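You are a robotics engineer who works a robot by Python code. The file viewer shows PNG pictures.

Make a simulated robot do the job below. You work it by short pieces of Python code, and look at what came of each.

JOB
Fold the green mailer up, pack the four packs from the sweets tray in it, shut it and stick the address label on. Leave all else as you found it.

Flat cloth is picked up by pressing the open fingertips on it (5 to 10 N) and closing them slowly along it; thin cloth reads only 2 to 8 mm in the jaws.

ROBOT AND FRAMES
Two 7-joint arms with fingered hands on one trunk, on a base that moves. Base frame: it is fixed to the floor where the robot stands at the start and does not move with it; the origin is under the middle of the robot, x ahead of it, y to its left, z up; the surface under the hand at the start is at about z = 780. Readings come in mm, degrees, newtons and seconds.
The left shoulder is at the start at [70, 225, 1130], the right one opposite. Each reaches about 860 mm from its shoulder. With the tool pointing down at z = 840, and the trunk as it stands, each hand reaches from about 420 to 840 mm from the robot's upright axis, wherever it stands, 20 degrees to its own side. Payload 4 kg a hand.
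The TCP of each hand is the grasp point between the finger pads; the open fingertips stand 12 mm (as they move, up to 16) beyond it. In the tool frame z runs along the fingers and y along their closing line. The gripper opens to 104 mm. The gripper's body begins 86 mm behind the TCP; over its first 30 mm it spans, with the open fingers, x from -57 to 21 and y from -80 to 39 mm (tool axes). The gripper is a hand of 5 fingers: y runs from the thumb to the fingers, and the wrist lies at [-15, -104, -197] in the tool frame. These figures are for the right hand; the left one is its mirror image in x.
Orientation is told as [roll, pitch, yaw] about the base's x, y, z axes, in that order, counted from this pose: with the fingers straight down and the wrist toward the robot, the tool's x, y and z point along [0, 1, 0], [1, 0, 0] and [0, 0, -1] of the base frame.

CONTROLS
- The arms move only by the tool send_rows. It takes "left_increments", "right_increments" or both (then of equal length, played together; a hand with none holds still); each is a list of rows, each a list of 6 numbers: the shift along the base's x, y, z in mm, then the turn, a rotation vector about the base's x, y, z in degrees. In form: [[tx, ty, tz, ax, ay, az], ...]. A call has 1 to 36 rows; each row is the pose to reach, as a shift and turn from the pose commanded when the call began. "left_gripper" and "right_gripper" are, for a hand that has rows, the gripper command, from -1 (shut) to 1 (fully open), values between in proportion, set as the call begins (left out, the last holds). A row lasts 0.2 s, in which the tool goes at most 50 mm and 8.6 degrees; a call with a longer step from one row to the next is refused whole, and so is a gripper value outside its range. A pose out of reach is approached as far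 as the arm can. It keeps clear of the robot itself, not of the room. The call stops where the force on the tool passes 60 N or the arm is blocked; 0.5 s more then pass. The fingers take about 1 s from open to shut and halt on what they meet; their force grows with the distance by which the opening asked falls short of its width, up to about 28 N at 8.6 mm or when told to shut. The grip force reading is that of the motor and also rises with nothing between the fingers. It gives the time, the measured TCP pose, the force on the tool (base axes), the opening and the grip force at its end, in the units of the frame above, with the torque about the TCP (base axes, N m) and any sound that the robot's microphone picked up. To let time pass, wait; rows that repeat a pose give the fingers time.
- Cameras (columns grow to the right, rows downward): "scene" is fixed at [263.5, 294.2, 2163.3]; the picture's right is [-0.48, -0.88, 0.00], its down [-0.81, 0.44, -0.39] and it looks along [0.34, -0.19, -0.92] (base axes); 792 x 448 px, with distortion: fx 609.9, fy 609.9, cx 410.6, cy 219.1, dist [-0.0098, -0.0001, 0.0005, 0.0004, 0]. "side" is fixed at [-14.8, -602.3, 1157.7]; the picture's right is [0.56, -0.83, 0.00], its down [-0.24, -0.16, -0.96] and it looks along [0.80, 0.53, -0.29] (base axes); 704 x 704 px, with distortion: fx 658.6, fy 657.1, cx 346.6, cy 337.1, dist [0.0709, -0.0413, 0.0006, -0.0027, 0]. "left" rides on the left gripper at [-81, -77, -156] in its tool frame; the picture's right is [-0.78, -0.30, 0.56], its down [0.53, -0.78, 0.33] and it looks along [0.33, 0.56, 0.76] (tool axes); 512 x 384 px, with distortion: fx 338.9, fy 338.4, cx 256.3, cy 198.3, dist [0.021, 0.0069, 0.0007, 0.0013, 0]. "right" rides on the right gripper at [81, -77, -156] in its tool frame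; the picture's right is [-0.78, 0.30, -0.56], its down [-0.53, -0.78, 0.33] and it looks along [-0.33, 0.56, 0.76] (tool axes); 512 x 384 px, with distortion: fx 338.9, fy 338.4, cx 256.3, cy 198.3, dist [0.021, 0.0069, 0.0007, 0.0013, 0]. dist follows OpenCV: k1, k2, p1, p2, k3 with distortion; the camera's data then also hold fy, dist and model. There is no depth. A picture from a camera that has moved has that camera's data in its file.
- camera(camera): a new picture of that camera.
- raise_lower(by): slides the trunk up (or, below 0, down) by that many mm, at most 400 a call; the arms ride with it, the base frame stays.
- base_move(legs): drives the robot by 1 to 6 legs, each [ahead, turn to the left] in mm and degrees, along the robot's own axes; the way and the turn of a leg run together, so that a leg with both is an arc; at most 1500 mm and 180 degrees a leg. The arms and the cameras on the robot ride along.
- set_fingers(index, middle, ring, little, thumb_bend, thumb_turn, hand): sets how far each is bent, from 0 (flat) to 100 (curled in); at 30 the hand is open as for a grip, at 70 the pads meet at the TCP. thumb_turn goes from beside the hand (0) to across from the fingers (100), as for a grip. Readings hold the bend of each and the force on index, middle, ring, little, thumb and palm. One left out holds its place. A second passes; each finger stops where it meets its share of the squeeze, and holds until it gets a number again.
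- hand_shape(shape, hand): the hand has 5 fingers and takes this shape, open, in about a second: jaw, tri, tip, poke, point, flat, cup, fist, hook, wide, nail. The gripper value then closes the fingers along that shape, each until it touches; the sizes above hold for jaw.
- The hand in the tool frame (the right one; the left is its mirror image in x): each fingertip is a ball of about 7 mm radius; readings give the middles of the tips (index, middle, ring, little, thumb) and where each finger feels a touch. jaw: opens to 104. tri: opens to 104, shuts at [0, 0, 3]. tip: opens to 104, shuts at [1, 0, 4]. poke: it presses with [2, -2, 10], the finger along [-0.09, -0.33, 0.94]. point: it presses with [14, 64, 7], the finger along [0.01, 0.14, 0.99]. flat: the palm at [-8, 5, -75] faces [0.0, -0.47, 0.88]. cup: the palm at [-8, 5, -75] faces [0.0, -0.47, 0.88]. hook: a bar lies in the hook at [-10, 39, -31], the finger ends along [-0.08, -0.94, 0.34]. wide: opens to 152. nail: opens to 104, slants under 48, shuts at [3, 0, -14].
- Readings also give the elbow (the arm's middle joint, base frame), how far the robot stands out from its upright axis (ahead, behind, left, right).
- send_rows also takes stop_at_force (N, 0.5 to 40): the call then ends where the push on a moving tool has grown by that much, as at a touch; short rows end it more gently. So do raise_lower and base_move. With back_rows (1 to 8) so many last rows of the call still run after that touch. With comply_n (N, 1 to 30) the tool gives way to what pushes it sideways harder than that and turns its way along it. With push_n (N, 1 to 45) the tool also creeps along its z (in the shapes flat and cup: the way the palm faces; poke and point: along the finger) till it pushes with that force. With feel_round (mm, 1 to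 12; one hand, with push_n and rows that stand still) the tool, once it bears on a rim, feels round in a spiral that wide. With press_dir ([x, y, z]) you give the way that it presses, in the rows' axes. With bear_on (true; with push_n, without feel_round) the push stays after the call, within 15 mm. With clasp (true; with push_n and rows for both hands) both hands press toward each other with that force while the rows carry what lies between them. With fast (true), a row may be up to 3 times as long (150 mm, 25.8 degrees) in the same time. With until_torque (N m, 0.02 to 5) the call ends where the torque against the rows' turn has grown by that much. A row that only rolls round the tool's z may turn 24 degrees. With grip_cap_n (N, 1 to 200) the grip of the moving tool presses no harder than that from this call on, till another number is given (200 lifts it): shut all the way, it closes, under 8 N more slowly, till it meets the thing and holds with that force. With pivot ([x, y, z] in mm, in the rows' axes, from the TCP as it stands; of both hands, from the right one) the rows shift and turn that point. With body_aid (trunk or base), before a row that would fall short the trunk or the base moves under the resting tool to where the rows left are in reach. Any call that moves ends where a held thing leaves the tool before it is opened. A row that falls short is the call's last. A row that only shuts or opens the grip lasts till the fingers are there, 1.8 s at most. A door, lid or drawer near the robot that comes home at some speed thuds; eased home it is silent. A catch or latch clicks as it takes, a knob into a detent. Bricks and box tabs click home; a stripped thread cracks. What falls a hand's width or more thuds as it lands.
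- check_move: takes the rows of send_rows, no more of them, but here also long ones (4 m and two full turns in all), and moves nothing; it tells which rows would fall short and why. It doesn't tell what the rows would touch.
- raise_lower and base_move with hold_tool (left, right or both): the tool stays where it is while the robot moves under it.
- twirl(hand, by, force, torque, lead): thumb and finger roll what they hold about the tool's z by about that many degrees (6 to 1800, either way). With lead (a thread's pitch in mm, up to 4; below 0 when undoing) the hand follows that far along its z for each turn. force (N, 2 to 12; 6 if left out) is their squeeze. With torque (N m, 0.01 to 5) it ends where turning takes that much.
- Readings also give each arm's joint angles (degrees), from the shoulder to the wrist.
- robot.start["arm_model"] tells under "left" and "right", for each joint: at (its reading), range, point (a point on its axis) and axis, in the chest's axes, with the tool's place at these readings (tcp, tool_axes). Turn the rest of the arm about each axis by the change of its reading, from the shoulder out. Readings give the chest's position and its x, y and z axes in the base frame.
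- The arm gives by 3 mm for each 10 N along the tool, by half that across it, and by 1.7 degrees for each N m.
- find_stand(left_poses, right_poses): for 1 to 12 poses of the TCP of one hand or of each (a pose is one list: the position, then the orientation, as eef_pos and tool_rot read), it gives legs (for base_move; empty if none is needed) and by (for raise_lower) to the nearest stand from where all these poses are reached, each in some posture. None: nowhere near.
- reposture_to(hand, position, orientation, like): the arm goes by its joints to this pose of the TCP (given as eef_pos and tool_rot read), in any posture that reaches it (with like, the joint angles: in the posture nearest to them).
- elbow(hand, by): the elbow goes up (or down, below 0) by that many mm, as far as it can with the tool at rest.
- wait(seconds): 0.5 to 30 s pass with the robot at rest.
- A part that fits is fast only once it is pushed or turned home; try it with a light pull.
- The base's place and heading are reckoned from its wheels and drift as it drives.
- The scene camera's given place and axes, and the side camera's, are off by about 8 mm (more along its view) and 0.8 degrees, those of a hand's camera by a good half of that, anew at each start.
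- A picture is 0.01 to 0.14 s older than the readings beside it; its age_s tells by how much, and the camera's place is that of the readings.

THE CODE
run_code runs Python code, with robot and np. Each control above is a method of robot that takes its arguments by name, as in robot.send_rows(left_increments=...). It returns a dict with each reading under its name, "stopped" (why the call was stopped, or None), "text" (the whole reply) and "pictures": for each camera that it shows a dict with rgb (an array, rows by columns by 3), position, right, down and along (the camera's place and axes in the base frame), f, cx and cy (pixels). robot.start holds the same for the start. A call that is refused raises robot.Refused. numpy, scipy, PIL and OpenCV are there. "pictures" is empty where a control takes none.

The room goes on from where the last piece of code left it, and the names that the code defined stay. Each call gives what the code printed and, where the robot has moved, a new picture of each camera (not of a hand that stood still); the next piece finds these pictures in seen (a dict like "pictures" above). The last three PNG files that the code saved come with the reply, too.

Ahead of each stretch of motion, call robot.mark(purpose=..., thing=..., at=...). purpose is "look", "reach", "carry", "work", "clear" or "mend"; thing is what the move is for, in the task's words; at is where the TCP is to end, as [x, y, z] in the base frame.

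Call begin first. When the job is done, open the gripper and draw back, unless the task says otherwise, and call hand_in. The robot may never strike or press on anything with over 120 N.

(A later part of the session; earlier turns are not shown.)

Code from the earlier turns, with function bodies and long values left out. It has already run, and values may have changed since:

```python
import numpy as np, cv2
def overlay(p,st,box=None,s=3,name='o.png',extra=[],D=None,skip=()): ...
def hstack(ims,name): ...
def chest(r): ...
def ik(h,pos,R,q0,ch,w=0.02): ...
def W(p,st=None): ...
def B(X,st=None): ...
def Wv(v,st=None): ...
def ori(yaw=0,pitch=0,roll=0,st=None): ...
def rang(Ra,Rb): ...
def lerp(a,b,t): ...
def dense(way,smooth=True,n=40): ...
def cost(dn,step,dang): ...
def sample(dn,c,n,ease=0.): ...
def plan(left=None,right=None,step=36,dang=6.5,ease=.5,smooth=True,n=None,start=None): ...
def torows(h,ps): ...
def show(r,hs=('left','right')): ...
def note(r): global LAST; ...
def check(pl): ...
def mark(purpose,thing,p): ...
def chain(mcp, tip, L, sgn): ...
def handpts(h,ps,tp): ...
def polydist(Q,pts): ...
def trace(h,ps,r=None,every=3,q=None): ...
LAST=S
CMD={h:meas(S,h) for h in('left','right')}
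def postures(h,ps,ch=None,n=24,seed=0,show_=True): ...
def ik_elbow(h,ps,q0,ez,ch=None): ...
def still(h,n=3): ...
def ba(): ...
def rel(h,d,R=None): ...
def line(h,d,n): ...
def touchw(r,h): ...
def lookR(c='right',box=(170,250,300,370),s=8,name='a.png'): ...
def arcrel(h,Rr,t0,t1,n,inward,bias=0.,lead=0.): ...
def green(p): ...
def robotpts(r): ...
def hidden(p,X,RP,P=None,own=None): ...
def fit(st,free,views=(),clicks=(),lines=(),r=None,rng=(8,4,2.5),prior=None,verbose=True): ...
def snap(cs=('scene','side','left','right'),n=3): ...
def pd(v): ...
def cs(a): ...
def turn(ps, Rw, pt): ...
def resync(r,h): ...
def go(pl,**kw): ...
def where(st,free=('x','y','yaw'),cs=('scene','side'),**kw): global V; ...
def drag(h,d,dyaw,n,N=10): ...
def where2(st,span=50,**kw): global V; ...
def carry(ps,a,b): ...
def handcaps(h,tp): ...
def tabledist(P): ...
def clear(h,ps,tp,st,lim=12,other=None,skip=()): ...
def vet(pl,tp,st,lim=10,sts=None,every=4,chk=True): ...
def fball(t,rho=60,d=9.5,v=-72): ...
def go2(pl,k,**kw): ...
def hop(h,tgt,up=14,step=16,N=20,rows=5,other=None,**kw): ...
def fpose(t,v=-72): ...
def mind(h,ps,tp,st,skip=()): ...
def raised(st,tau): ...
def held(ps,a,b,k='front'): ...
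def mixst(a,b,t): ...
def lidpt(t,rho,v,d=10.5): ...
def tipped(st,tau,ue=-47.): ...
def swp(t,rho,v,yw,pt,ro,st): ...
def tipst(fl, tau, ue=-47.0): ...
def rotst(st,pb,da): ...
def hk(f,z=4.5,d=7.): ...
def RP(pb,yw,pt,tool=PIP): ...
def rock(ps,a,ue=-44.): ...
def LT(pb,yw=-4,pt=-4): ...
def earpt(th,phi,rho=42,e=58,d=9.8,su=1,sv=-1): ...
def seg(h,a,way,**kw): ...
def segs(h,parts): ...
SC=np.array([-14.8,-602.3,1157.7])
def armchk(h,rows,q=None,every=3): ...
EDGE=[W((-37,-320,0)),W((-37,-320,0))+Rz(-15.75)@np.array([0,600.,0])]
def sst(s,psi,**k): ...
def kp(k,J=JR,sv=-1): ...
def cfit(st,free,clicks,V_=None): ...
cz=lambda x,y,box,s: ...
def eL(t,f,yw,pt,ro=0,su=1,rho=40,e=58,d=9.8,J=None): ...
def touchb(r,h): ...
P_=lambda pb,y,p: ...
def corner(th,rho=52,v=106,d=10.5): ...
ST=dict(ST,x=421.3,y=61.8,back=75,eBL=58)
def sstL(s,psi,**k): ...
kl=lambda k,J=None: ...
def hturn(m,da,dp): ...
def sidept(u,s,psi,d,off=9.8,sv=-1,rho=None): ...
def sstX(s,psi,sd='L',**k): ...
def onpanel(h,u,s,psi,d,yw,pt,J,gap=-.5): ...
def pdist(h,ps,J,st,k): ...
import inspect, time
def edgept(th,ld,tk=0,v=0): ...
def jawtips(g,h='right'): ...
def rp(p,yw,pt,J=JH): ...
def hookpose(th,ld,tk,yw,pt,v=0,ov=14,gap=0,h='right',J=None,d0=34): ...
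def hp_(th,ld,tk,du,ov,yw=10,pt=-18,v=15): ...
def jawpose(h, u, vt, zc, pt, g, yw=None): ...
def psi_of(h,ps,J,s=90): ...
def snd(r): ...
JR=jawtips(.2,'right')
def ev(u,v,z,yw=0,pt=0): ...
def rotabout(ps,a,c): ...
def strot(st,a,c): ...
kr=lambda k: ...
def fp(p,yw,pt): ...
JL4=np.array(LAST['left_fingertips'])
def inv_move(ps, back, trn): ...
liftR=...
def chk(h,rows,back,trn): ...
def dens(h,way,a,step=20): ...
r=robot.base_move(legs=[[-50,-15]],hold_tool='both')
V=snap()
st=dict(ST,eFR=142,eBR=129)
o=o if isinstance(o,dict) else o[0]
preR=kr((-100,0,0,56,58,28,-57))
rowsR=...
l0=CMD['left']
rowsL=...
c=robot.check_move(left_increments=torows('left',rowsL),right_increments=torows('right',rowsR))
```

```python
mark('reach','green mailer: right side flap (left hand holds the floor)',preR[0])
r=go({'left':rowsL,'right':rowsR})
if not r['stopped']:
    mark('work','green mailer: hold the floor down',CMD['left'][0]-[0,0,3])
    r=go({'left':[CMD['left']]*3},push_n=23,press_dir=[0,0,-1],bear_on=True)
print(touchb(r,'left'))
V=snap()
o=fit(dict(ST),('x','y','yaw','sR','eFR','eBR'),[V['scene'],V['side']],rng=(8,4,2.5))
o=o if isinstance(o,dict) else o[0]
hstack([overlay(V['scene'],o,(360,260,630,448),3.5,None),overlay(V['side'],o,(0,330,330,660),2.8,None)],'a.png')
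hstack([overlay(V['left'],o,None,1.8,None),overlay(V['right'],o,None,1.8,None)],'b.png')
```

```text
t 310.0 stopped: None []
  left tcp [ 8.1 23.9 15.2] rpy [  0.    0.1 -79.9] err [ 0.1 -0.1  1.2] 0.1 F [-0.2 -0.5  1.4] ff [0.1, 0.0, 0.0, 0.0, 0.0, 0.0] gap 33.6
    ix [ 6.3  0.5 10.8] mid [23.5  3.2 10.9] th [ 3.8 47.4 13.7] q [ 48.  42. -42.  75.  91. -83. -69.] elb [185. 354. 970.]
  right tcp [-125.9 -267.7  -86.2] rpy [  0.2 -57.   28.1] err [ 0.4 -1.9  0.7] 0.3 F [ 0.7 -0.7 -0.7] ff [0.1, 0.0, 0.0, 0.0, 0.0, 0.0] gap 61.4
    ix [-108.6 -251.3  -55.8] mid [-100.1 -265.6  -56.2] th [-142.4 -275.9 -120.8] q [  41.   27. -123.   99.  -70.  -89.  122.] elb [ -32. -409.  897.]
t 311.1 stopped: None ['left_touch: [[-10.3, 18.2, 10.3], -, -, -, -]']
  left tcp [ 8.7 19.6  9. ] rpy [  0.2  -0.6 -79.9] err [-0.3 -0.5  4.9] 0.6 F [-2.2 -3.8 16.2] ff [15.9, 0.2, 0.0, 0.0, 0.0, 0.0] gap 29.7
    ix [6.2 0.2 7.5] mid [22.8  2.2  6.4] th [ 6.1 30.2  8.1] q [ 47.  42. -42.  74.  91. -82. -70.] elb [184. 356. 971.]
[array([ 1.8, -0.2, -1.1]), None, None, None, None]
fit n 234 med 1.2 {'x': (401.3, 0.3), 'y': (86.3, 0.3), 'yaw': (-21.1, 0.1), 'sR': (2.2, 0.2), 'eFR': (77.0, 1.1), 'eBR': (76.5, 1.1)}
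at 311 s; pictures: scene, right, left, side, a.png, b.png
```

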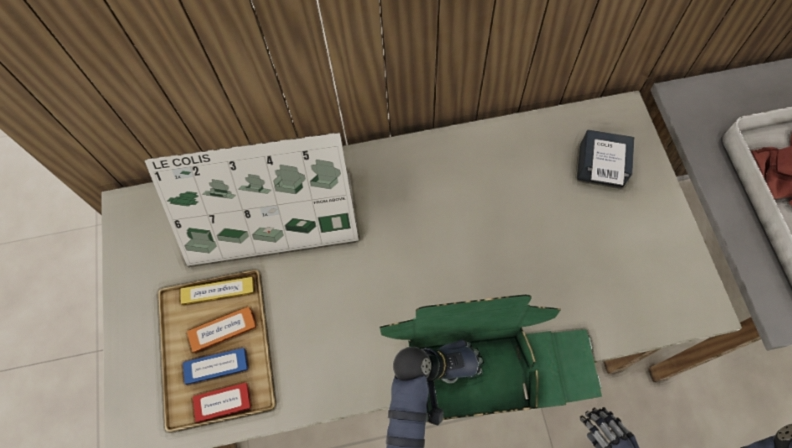

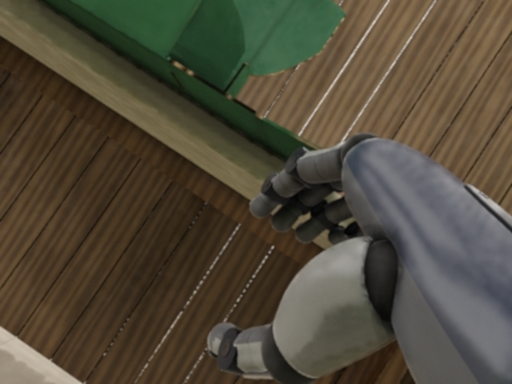

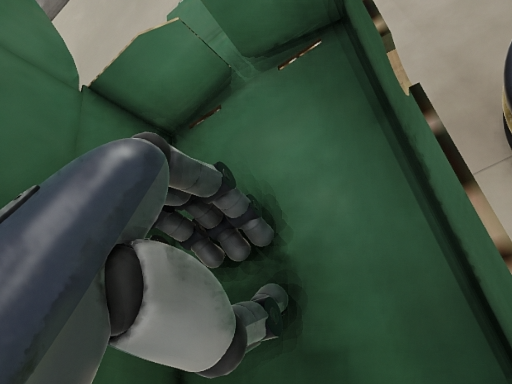

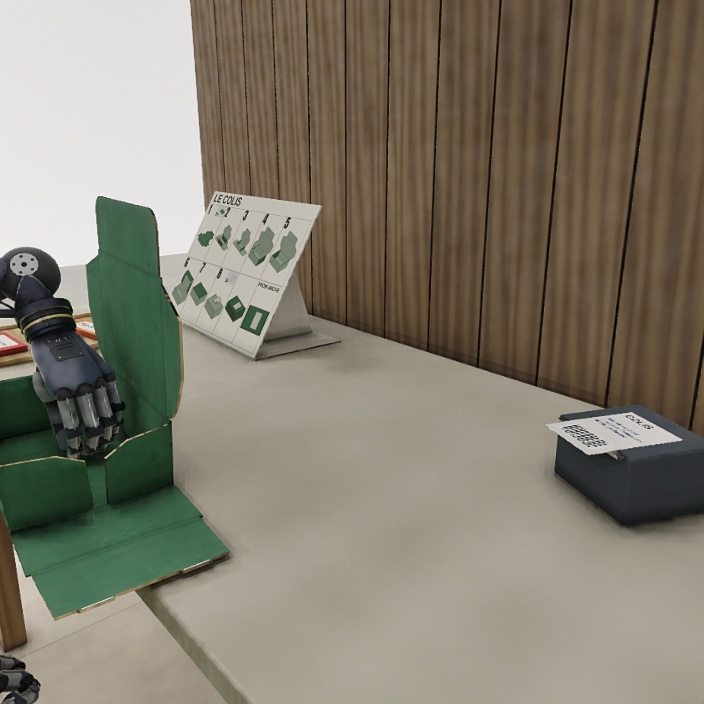

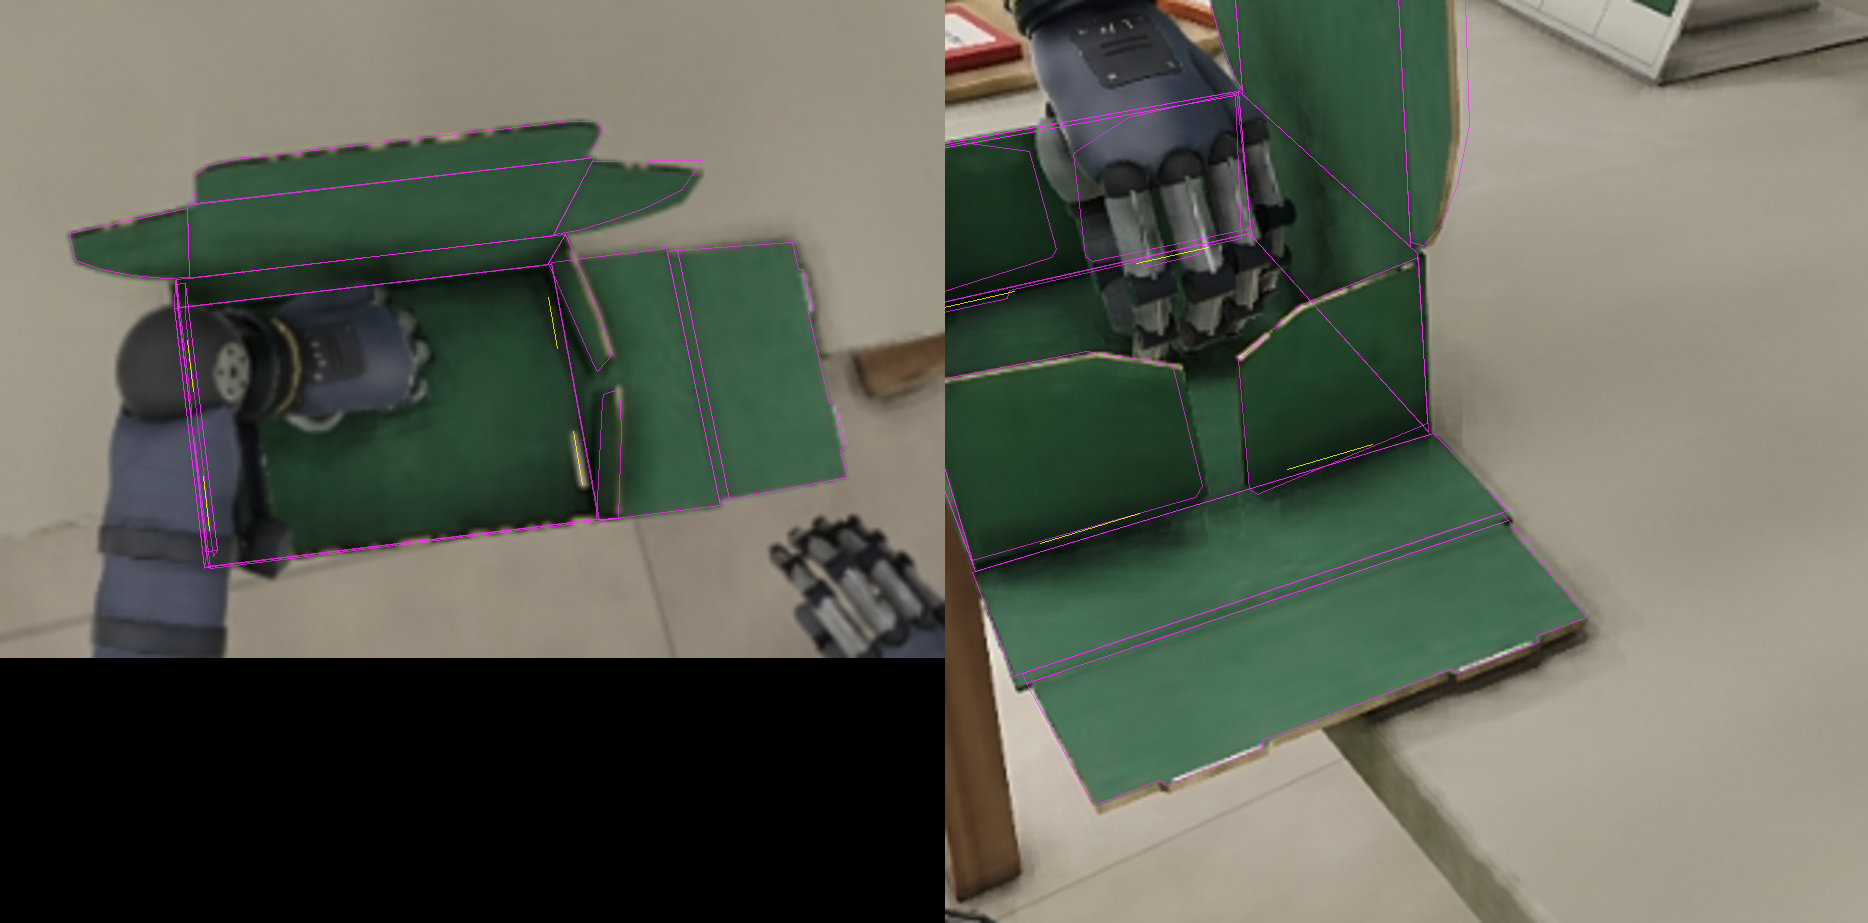

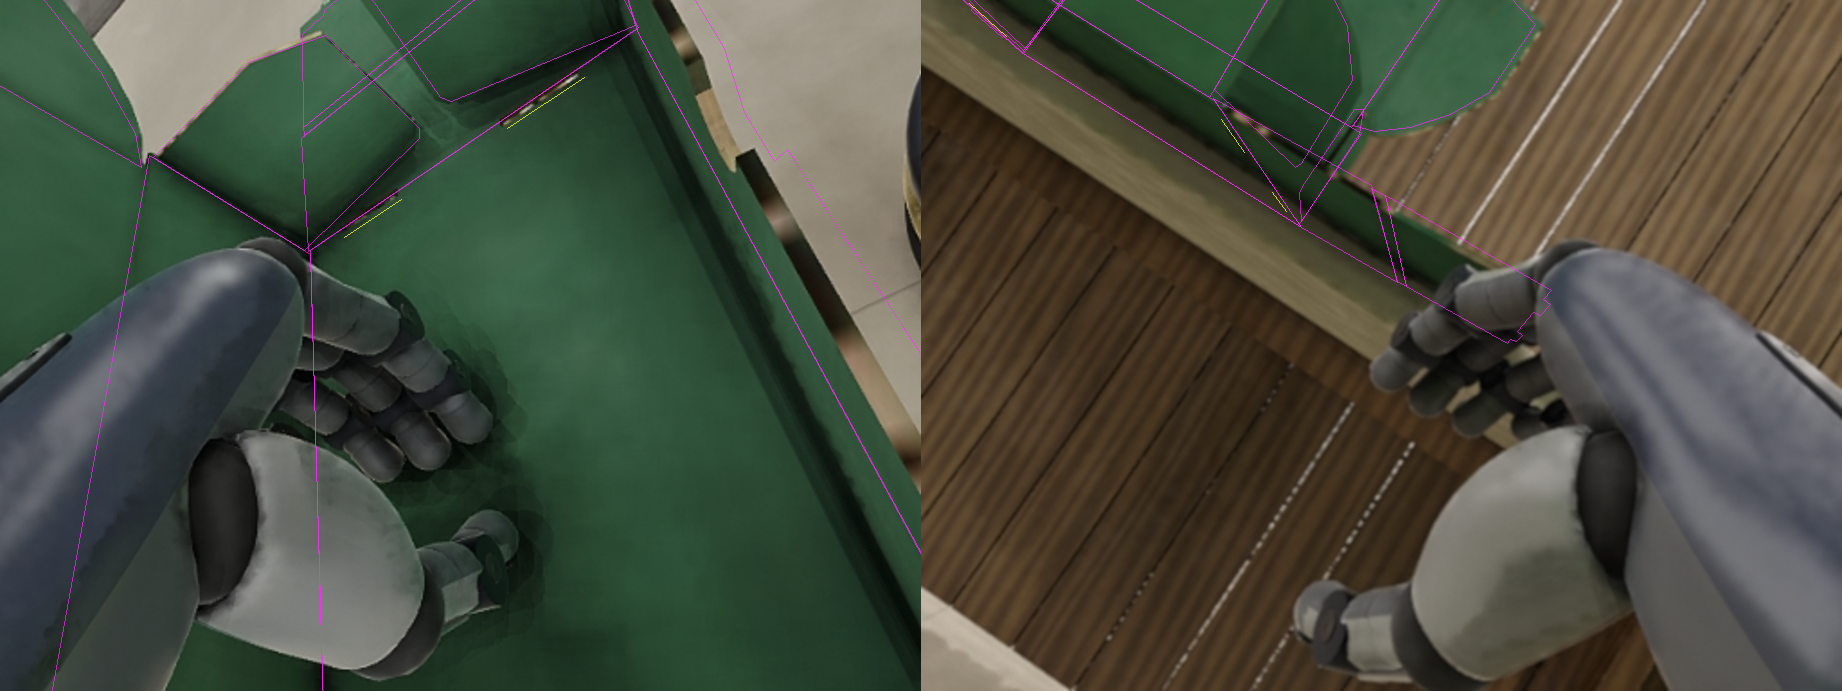

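```python
ST.update(x=401.3,y=85.5,yaw=-21.3,front=86,back=88,eFR=77,eBR=77,sR=2.2)
resync(LAST,'right')
def sstX(s,psi,sd='L',**k):
    t=(psi-s)/2;e=max(77,min(90,s+12));o=dict(ST);o.update({'s'+sd:s,'t'+sd:t,'i'+sd:t,'eF'+sd:e,'eB'+sd:e});o.update(k);return o
KR=[(-35,26,45,42,42,-53),(-30,40,61,44,51,-50),(-24,55,78,46,61,-47),(-16,70,96,48,70,-45),(-9,82,112,49,77,-44),(-2,88,128,50,82,-43),(4,90,145,49,86,-40),(7,90,163,48,88,-35)]
w1=[kr((-44,0,0,42,58,28,-57))];w2=[kr((-42,8,8,43,40,30,-57)),kr((-39,20,20,45,28,35,-55))]
w3=[onpanel('right',*k,JR,gap=0)[0] for k in KR]
w4=[jawpose('right',-3,*a)[0] for a in ((139,73,-29,.2),(137,60,-22,.2),(137,48,-16,.2))]
rows1=segs('right',[(w1,dict(step=24)),(w2+w3[:3],dict(step=18,dang=5))])
rows2=seg('right',rows1[-1],w3[3:]+w4,step=18,dang=5)
print(len(rows1),len(rows2))
c=robot.check_move(right_increments=torows('right',rows1+rows2));print(c['text'][:500])
q=armchk('right',rows1+rows2,None,3)
print([clear('right',p,JR,ST,lim=12) for p in rows1[:5]])
```

```text
15 13
every row is in reach
right fingertips at the last pose, as now bent (base frame): [[370.0, 32.0, 839.0], [386.0, 26.0, 838.0], [402.0, 20.0, 842.0], [415.0, 13.0, 854.0], [349.0, -39.0, 818.0]]
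r 0 [  42.   26. -123.   97.  -69.  -87.  124.] e 0.0 0.0 elb [ -28. -408.  901.] cam 323 lim 24
r 3 [  47.   26. -121.   95.  -66.  -82.  126.] e 0.0 0.0 elb [ -11. -411.  916.] cam 308 lim 26
r 6 [  53.   32. -122.  106.  -64.  -77.  123.] e 0.0 0.0 elb [  -9. -443.  950.] cam 262 lim 25
r 9 [  67.   41. -124.  117.  -62.  -61.  125.] e 0.0 0.0 elb [  -9. -486. 1018.] cam 182 lim 23
r 12 [  78.   42. -123.  119.  -58.  -45.  129.] e 0.0 0.0 elb [   3. -495. 1068.] cam 141 lim 24
r 15 [  83.   40. -122.  116.  -60.  -33.  135.] e 0.0 0.0 elb [  16. -490. 1091.] cam 134 lim 25
r 18 [  84.   35. -115.  107.  -76.  -19.  155.] e 0.0 0.0 elb [  38. -472. 1095.] cam 154 lim 17
r 20 [  88.   27. -117.  100.  -90.  -17.  172.] e 2.9 3.0 elb [  70. -440. 1109.] cam 189 lim 0
r 21 [  88.   24. -116.   96.  -90.  -14.  172.] e 6.4 6.6 elb [  83. -425. 1110.] cam 208 lim 0
r 22 [  88.   22. -115.   94.  -90.   -8.  172.] e 8.0 8.3 elb [  90. -414. 1110.] cam 221 lim 0
r 23 [  88.   20. -114.   92.  -90.   -2.  172.] e 8.9 9.2 elb [  97. -404. 1110.] cam 232 lim 0
r 24 [ 70.  19. -87.  80. -64.  29. 129.] e 0.0 0.0 elb [  82. -394. 1022.] cam 267 lim 42
r 27 [ 77.  14. -95.  77. -69.  31. 140.] e 0.0 0.0 elb [ 105. -372. 1055.] cam 279 lim 32
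[[], [], [], ['midP-iR:3'], ['midP-iR:-9']]
at 311 s; pictures: scene, side
```

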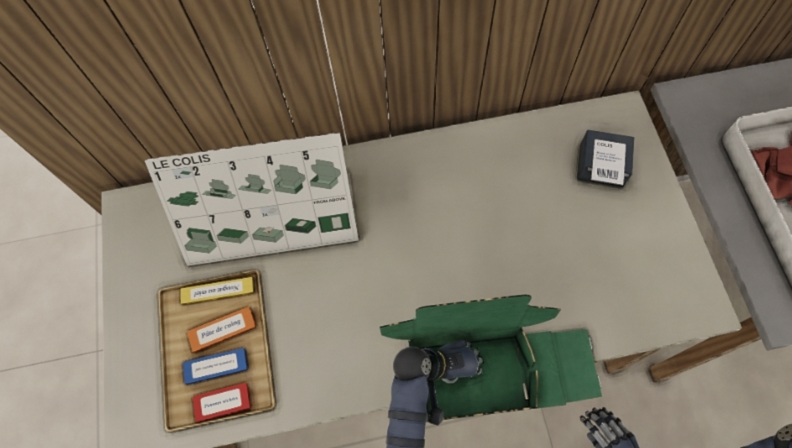

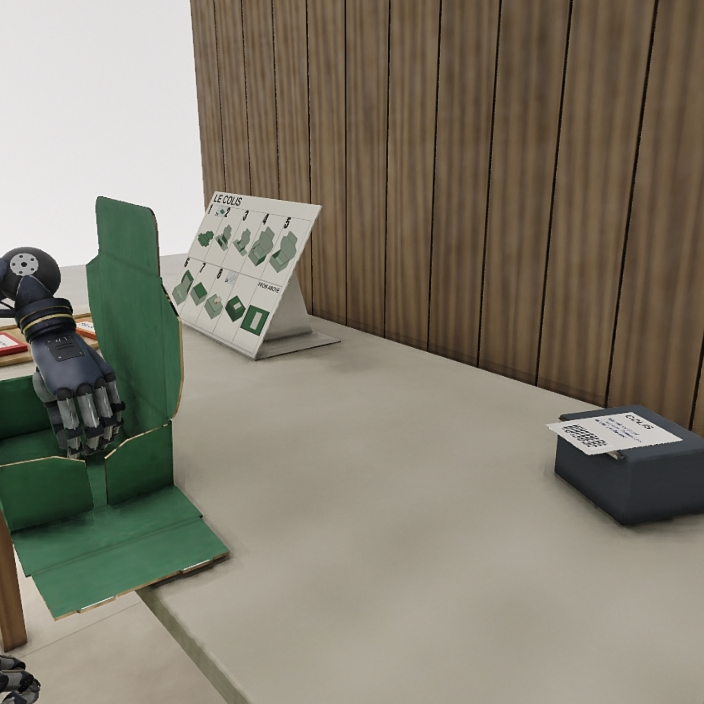

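```python
mark('work','green mailer: right side wall up',rows1[-1][0])
r=go({'right':rows1[:11]})
show(r,('left',));print(np.linalg.norm(np.array(r['right_elbow'])-SC))
V=snap()
st=sstX(28,47,'R')
o=fit(st,('x','y','yaw','sR','tR','back'),[V['scene'],V['side']],rng=(12,8,4,2.5))
o=o if isinstance(o,dict) else o[0]
hstack([overlay(V['scene'],o,(360,260,630,448),3.5,None),overlay(V['side'],o,(0,330,330,660),2.8,None)],'a.png')
hstack([overlay(V['left'],o,None,1.8,None),overlay(V['right'],o,None,1.8,None)],'b.png')
```

```text
t 313.8 stopped: None ['left_touch: [[-10.8, 26.1, 12.1], -, -, -, [-3.2, -31.0, 11.2]]', 'right_touch: [[10.7, 48.7, -9.3], -, -, -, -]']
  right tcp [ -58.3 -253.2   44.7] rpy [ -0.4 -51.1  48.5] err [-0.4 -1.3  1.6] 0.3 F [ 0.1 -2.2 -1.1] ff [2.0, 0.0, 0.0, 0.1, 0.0, 0.1] gap 61.7
    ix [ -45.9 -229.7   68.9] mid [ -30.9 -240.9   71.3] th [ -73.2 -269.3   12.1] q [  71.   42. -124.  119.  -60.  -55.  126.] elb [  -3. -495. 1038.]
t 313.8 stopped: None ['left_touch: [[-10.8, 26.1, 12.1], -, -, -, [-3.2, -31.0, 11.2]]', 'right_touch: [[10.7, 48.7, -9.3], -, -, -, -]']
  left tcp [10.1 19.7 11.9] rpy [  0.5   0.1 -80.5] err [-0.1  1.6  7.8] 0.2 F [-1.3 -1.8 23.3] ff [8.6, 0.0, 0.1, 0.0, 14.9, 0.0] gap 34.7
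    ix [ 8.8 -5.5  7.8] mid [25.  -0.2  7.8] th [ 6.2 46.5  9. ] q [ 48.  42. -42.  74.  91. -82. -70.] elb [186. 352. 970.]
161.12063803250032
fit n 237 med 1.1 {'x': (404.9, 0.4), 'y': (87.2, 0.4), 'yaw': (-22.1, 0.1), 'sR': (26.2, 0.2), 'tR': (25.5, 0.5), 'back': (88.6, 0.1)}
at 314 s; pictures: scene, right, left, side, a.png, b.png
```

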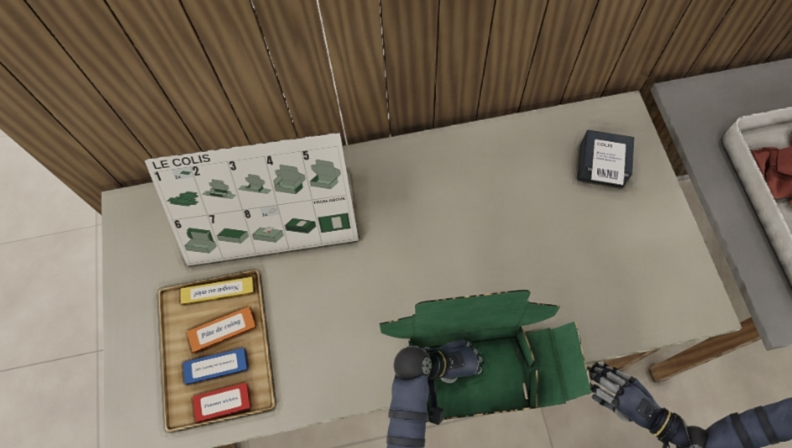

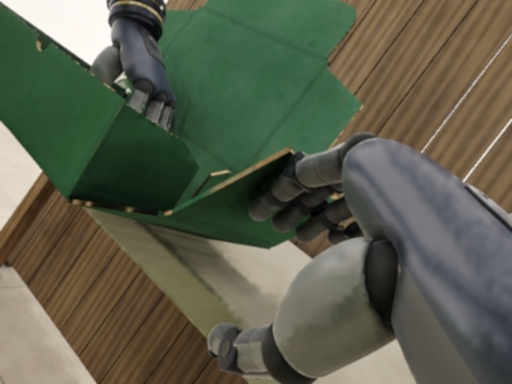

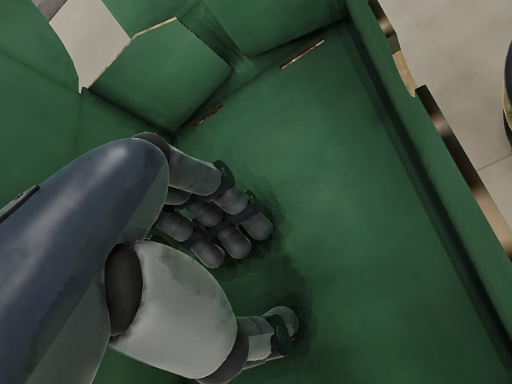

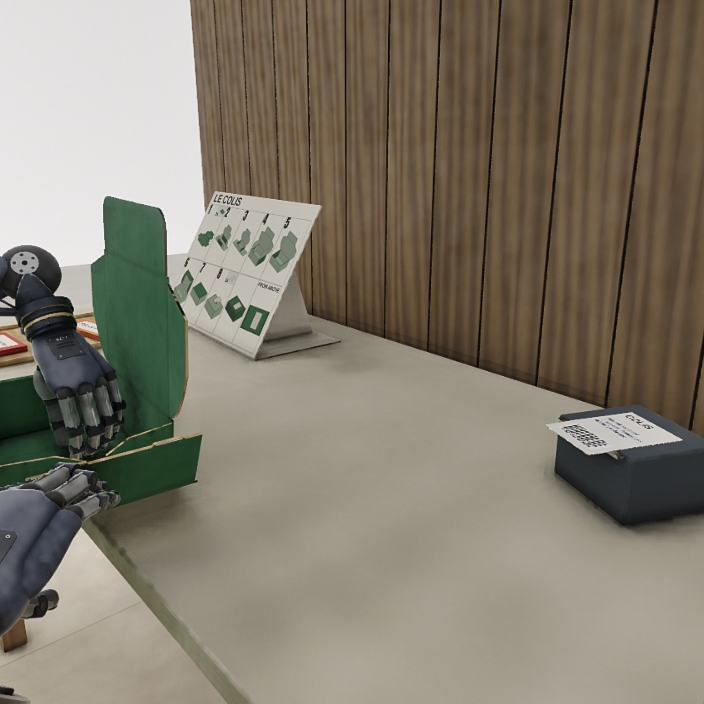

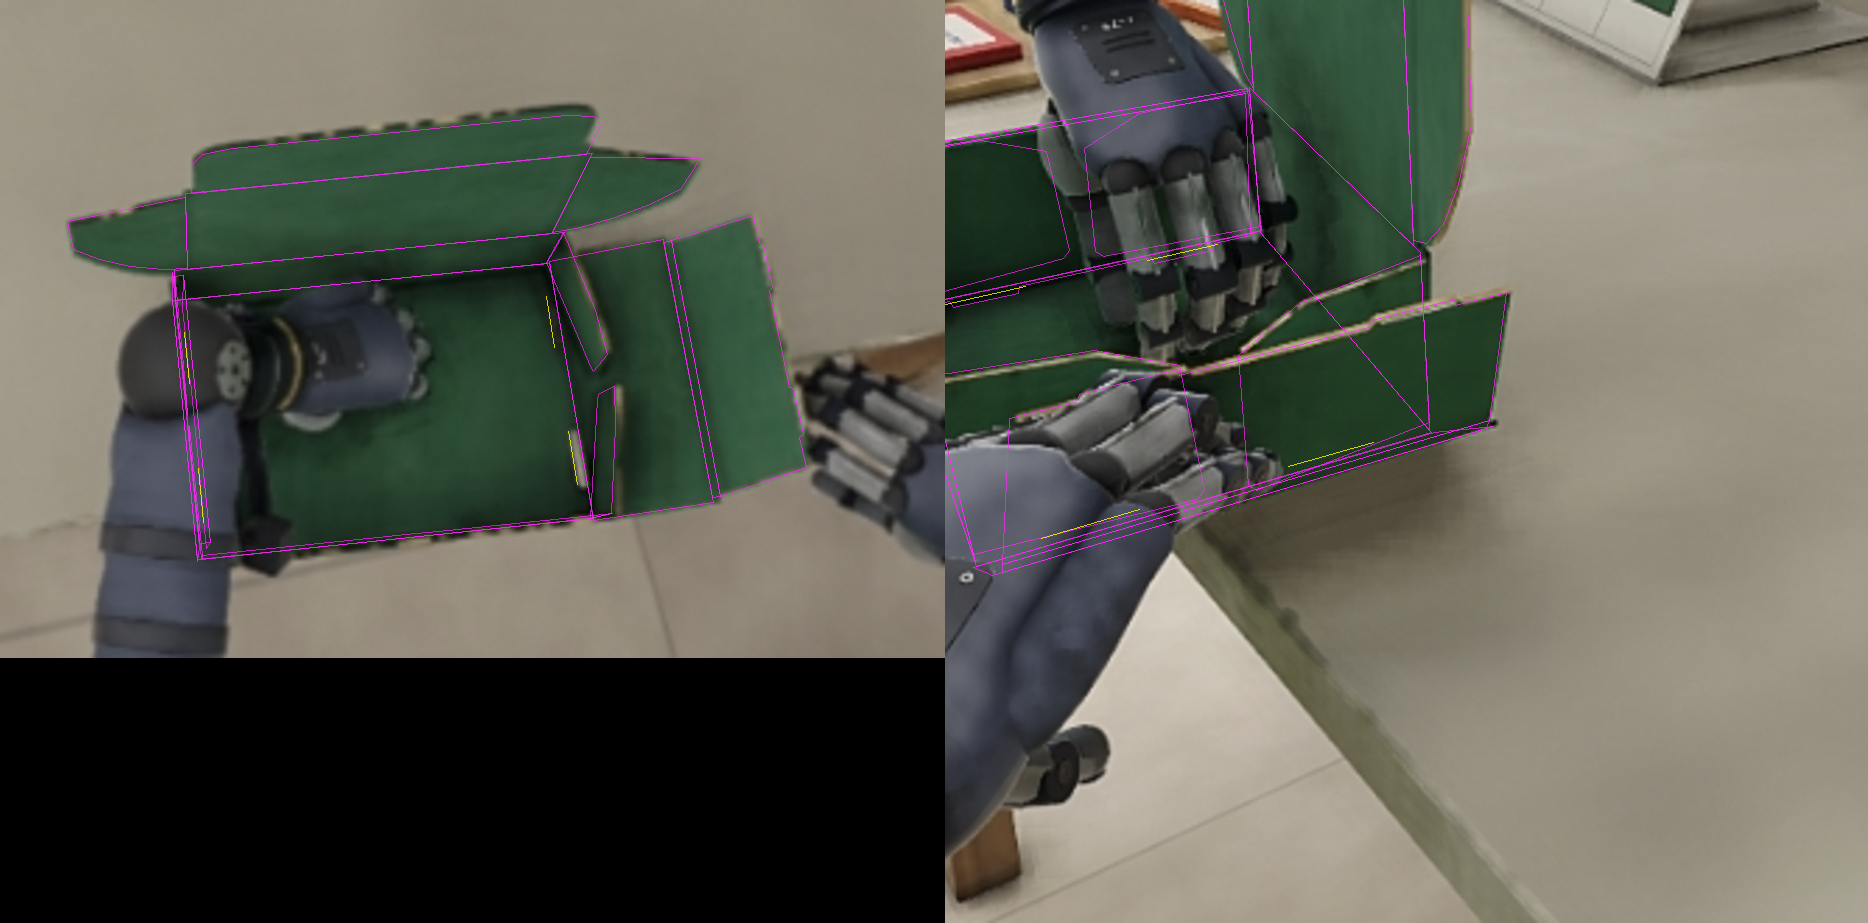

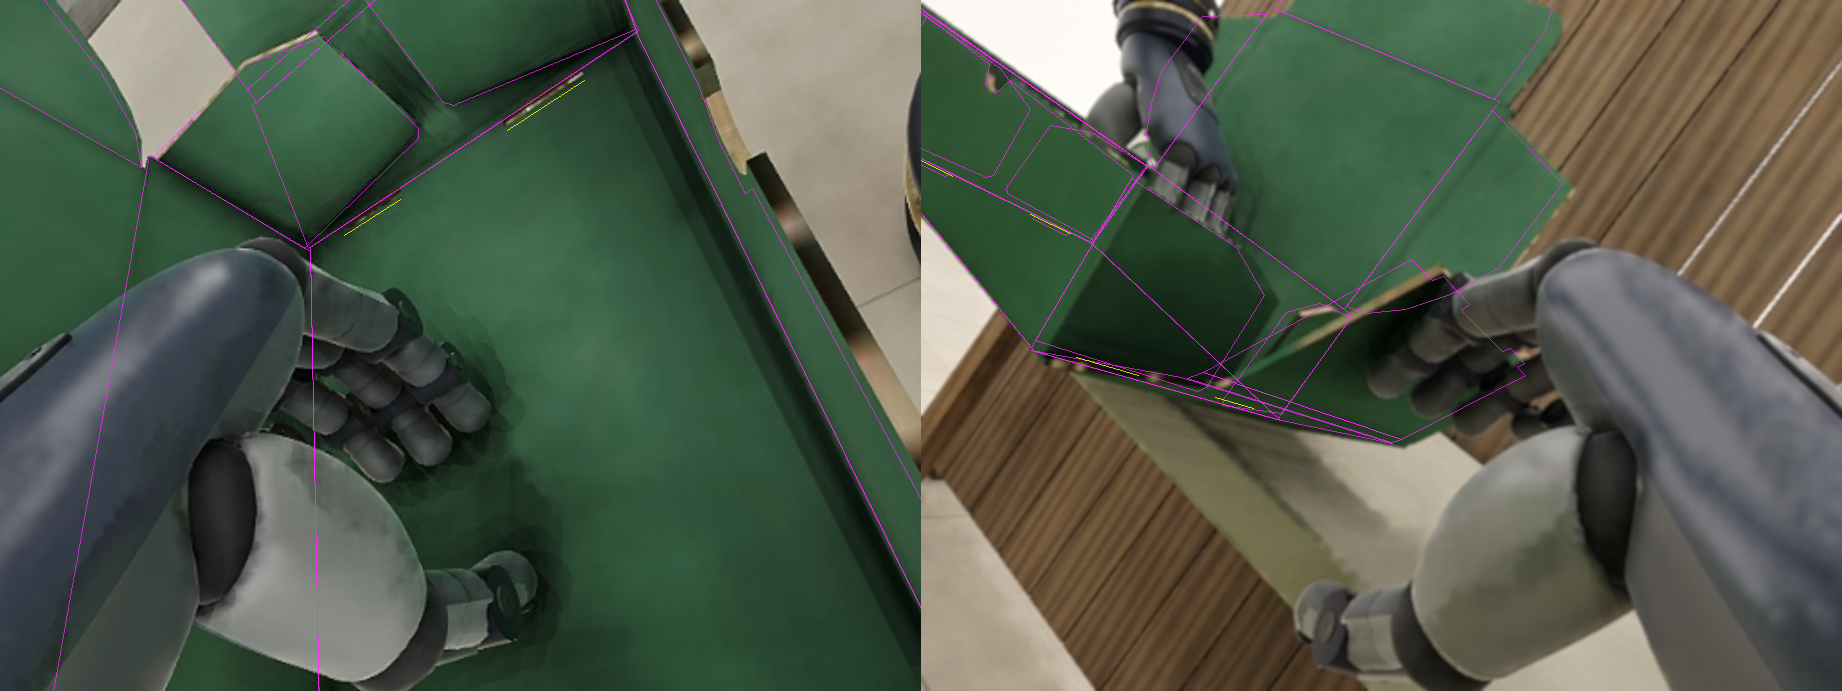

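```python
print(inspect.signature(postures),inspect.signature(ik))
ST.update(x=403,y=86,yaw=-21.8,back=86)
KR=[(-27,42,76,42,56,-49),(-21,56,88,45,64,-47),(-15,70,100,47,71,-45),(-9,82,113,49,77,-44),(-2,88,128,50,82,-43),(4,90,145,49,86,-40),(7,90,163,48,88,-35)]
w3=[onpanel('right',*k,JR,gap=0)[0] for k in KR]
w4=[jawpose('right',-3,*a)[0] for a in ((139,73,-29,.2),(137,60,-22,.2),(137,48,-16,.2))]
rows2=seg('right',CMD['right'],w3+w4,step=18,dang=5)
c=chest(LAST);rg=np.array(robot.start['arm_model']['right']['range'],float)
for q0 in ([71,42,-124,119,-60,-55,126],[50,45,-100,119,-80,-60,110],[30,45,-80,119,-100,-70,100],[20,35,-60,119,-115,-80,90]):
    q,e,ea,pts=ik('right',*CMD['right'],np.array(q0,float),c);print('start',q.round(),round(e,1),[np.round(p) for p in pts][3] if len(pts)>3 else pts)
    armchk('right',rows2,q,5)
```

```text
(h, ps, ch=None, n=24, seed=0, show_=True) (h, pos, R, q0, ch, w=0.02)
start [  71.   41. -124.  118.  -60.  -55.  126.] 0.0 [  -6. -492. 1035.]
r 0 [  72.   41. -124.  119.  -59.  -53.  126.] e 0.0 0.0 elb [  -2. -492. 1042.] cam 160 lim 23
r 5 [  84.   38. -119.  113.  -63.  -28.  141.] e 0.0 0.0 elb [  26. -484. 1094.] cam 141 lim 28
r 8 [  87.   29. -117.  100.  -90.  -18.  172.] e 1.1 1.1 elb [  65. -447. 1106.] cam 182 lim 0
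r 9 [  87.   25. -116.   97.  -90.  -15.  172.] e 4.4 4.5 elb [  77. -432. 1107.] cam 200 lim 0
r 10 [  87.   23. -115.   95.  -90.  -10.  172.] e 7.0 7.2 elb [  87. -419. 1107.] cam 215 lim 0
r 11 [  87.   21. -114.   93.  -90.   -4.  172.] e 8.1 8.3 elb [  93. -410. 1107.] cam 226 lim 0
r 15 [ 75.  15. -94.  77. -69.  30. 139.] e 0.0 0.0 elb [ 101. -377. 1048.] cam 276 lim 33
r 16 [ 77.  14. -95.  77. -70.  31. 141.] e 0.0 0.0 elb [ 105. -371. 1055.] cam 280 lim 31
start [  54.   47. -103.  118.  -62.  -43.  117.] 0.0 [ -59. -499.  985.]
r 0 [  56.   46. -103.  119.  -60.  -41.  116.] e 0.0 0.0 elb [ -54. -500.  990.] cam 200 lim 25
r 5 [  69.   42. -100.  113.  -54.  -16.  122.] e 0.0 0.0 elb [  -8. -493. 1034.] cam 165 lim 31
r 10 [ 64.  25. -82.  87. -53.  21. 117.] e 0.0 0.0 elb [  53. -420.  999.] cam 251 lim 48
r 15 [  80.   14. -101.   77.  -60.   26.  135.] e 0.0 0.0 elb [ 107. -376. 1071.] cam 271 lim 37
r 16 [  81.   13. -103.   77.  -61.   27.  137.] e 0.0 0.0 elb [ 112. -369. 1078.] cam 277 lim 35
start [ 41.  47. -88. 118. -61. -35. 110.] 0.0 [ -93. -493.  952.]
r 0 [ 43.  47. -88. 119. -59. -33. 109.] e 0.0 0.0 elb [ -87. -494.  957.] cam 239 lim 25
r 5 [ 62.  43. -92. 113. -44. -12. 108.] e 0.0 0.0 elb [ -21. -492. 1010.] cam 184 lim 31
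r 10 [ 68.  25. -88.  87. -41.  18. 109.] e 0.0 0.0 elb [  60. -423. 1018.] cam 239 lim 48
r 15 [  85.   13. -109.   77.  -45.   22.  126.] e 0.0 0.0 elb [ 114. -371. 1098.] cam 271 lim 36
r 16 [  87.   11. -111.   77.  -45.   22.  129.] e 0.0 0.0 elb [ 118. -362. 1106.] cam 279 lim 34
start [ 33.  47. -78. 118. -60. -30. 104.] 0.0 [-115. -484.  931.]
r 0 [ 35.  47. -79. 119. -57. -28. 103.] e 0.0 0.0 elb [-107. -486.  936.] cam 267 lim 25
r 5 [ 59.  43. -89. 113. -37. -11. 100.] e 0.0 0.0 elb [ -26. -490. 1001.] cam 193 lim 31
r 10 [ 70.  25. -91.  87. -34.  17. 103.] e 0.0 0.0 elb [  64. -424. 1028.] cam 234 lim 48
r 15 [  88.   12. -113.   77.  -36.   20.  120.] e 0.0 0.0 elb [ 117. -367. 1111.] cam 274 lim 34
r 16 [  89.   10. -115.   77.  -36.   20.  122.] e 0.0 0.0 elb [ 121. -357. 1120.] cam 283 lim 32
at 314 s; pictures: none, as the robot has not moved
```

```python
r=robot.elbow(hand='right',by=-70);note(r);show(r,('right',))
rows=seg('right',CMD['right'],w3[:2],step=14,dang=4)
mark('work','green mailer: right side wall up',rows[-1][0])
r=go({'right':rows},sync=False)
show(r,('left',));print(np.linalg.norm(np.array(r['right_elbow'])-SC))
V=snap()
st=sstX(56,88,'R')
o=fit(st,('x','y','yaw','sR','tR','back'),[V['scene'],V['side']],rng=(16,8,4,2.5))
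o=o if isinstance(o,dict) else o[0]
hstack([overlay(V['scene'],o,(360,260,630,448),3.5,None),overlay(V['side'],o,(0,330,330,660),2.8,None)],'a.png')
hstack([overlay(V['left'],o,None,1.8,None),overlay(V['right'],o,None,1.8,None)],'b.png')
```

```text
t 315.2 stopped: None ['left_touch: [[-9.3, 25.5, 11.8], -, -, -, [-3.6, -31.1, 11.3]]', 'right_touch: [[12.2, 51.5, -10.5], -, -, -, -]']
  right tcp [ -57.8 -254.    43.7] rpy [ -0.3 -51.1  48.9] err [-0.7 -0.6  0.6] 0.2 F [ 0.4 -1.2 -0.6] ff [1.4, 0.0, 0.0, 0.0, 0.0, 0.0] gap 62.0
    ix [ -44.7 -229.8   71.8] mid [ -30.4 -241.5   70.3] th [ -72.6 -270.2   11.1] q [ 50.  47. -98. 119. -62. -40. 114.] elb [ -69. -499.  976.]
t 317.6 stopped: None ['left_touch: [[-10.2, 19.5, 11.7], [7.9, 21.0, 12.4], -, -, [-1.7, -24.5, 11.9]]', 'right_touch: [[10.0, 42.9, 12.2], -, -, -, -]']
  right tcp [ -44.  -207.8   90.5] rpy [ -0.3 -47.2  64. ] err [-0.5  0.5  0.6] 0.4 F [ 0.6 -1.8  0.3] ff [1.1, 0.1, 0.1, 0.0, 0.0, 0.0] gap 62.3
    ix [ -36.9 -179.4  116.7] mid [ -20.  -187.   115.2] th [ -55.  -229.2   59.5] q [ 62.  44. -95. 115. -51. -19. 114.] elb [ -28. -496. 1008.]
t 317.6 stopped: None ['left_touch: [[-10.2, 19.5, 11.7], [7.9, 21.0, 12.4], -, -, [-1.7, -24.5, 11.9]]', 'right_touch: [[10.0, 42.9, 12.2], -, -, -, -]']
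  left tcp [ 7.8 19.6 11.5] rpy [  0.4  -0.1 -80. ] err [-0.9  2.5  7.4] 0.2 F [-2.1  1.7 22.4] ff [1.7, 5.6, 0.0, 0.0, 15.2, 0.1] gap 28.9
    ix [ 5.  -0.5  8. ] mid [22.8 -0.2  7.4] th [ 4.7 40.2  8.6] q [ 48.  42. -42.  74.  91. -82. -70.] elb [187. 353. 968.]
184.0291824684335
fit n 203 med 0.89 {'x': (404.0, 0.4), 'y': (85.3, 0.5), 'yaw': (-21.2, 0.1), 'sR': (31.2, 1.8), 'tR': (59.9, 2.3), 'back': (87.8, 0.1)}
at 318 s; pictures: scene, right, left, side, a.png, b.png
```

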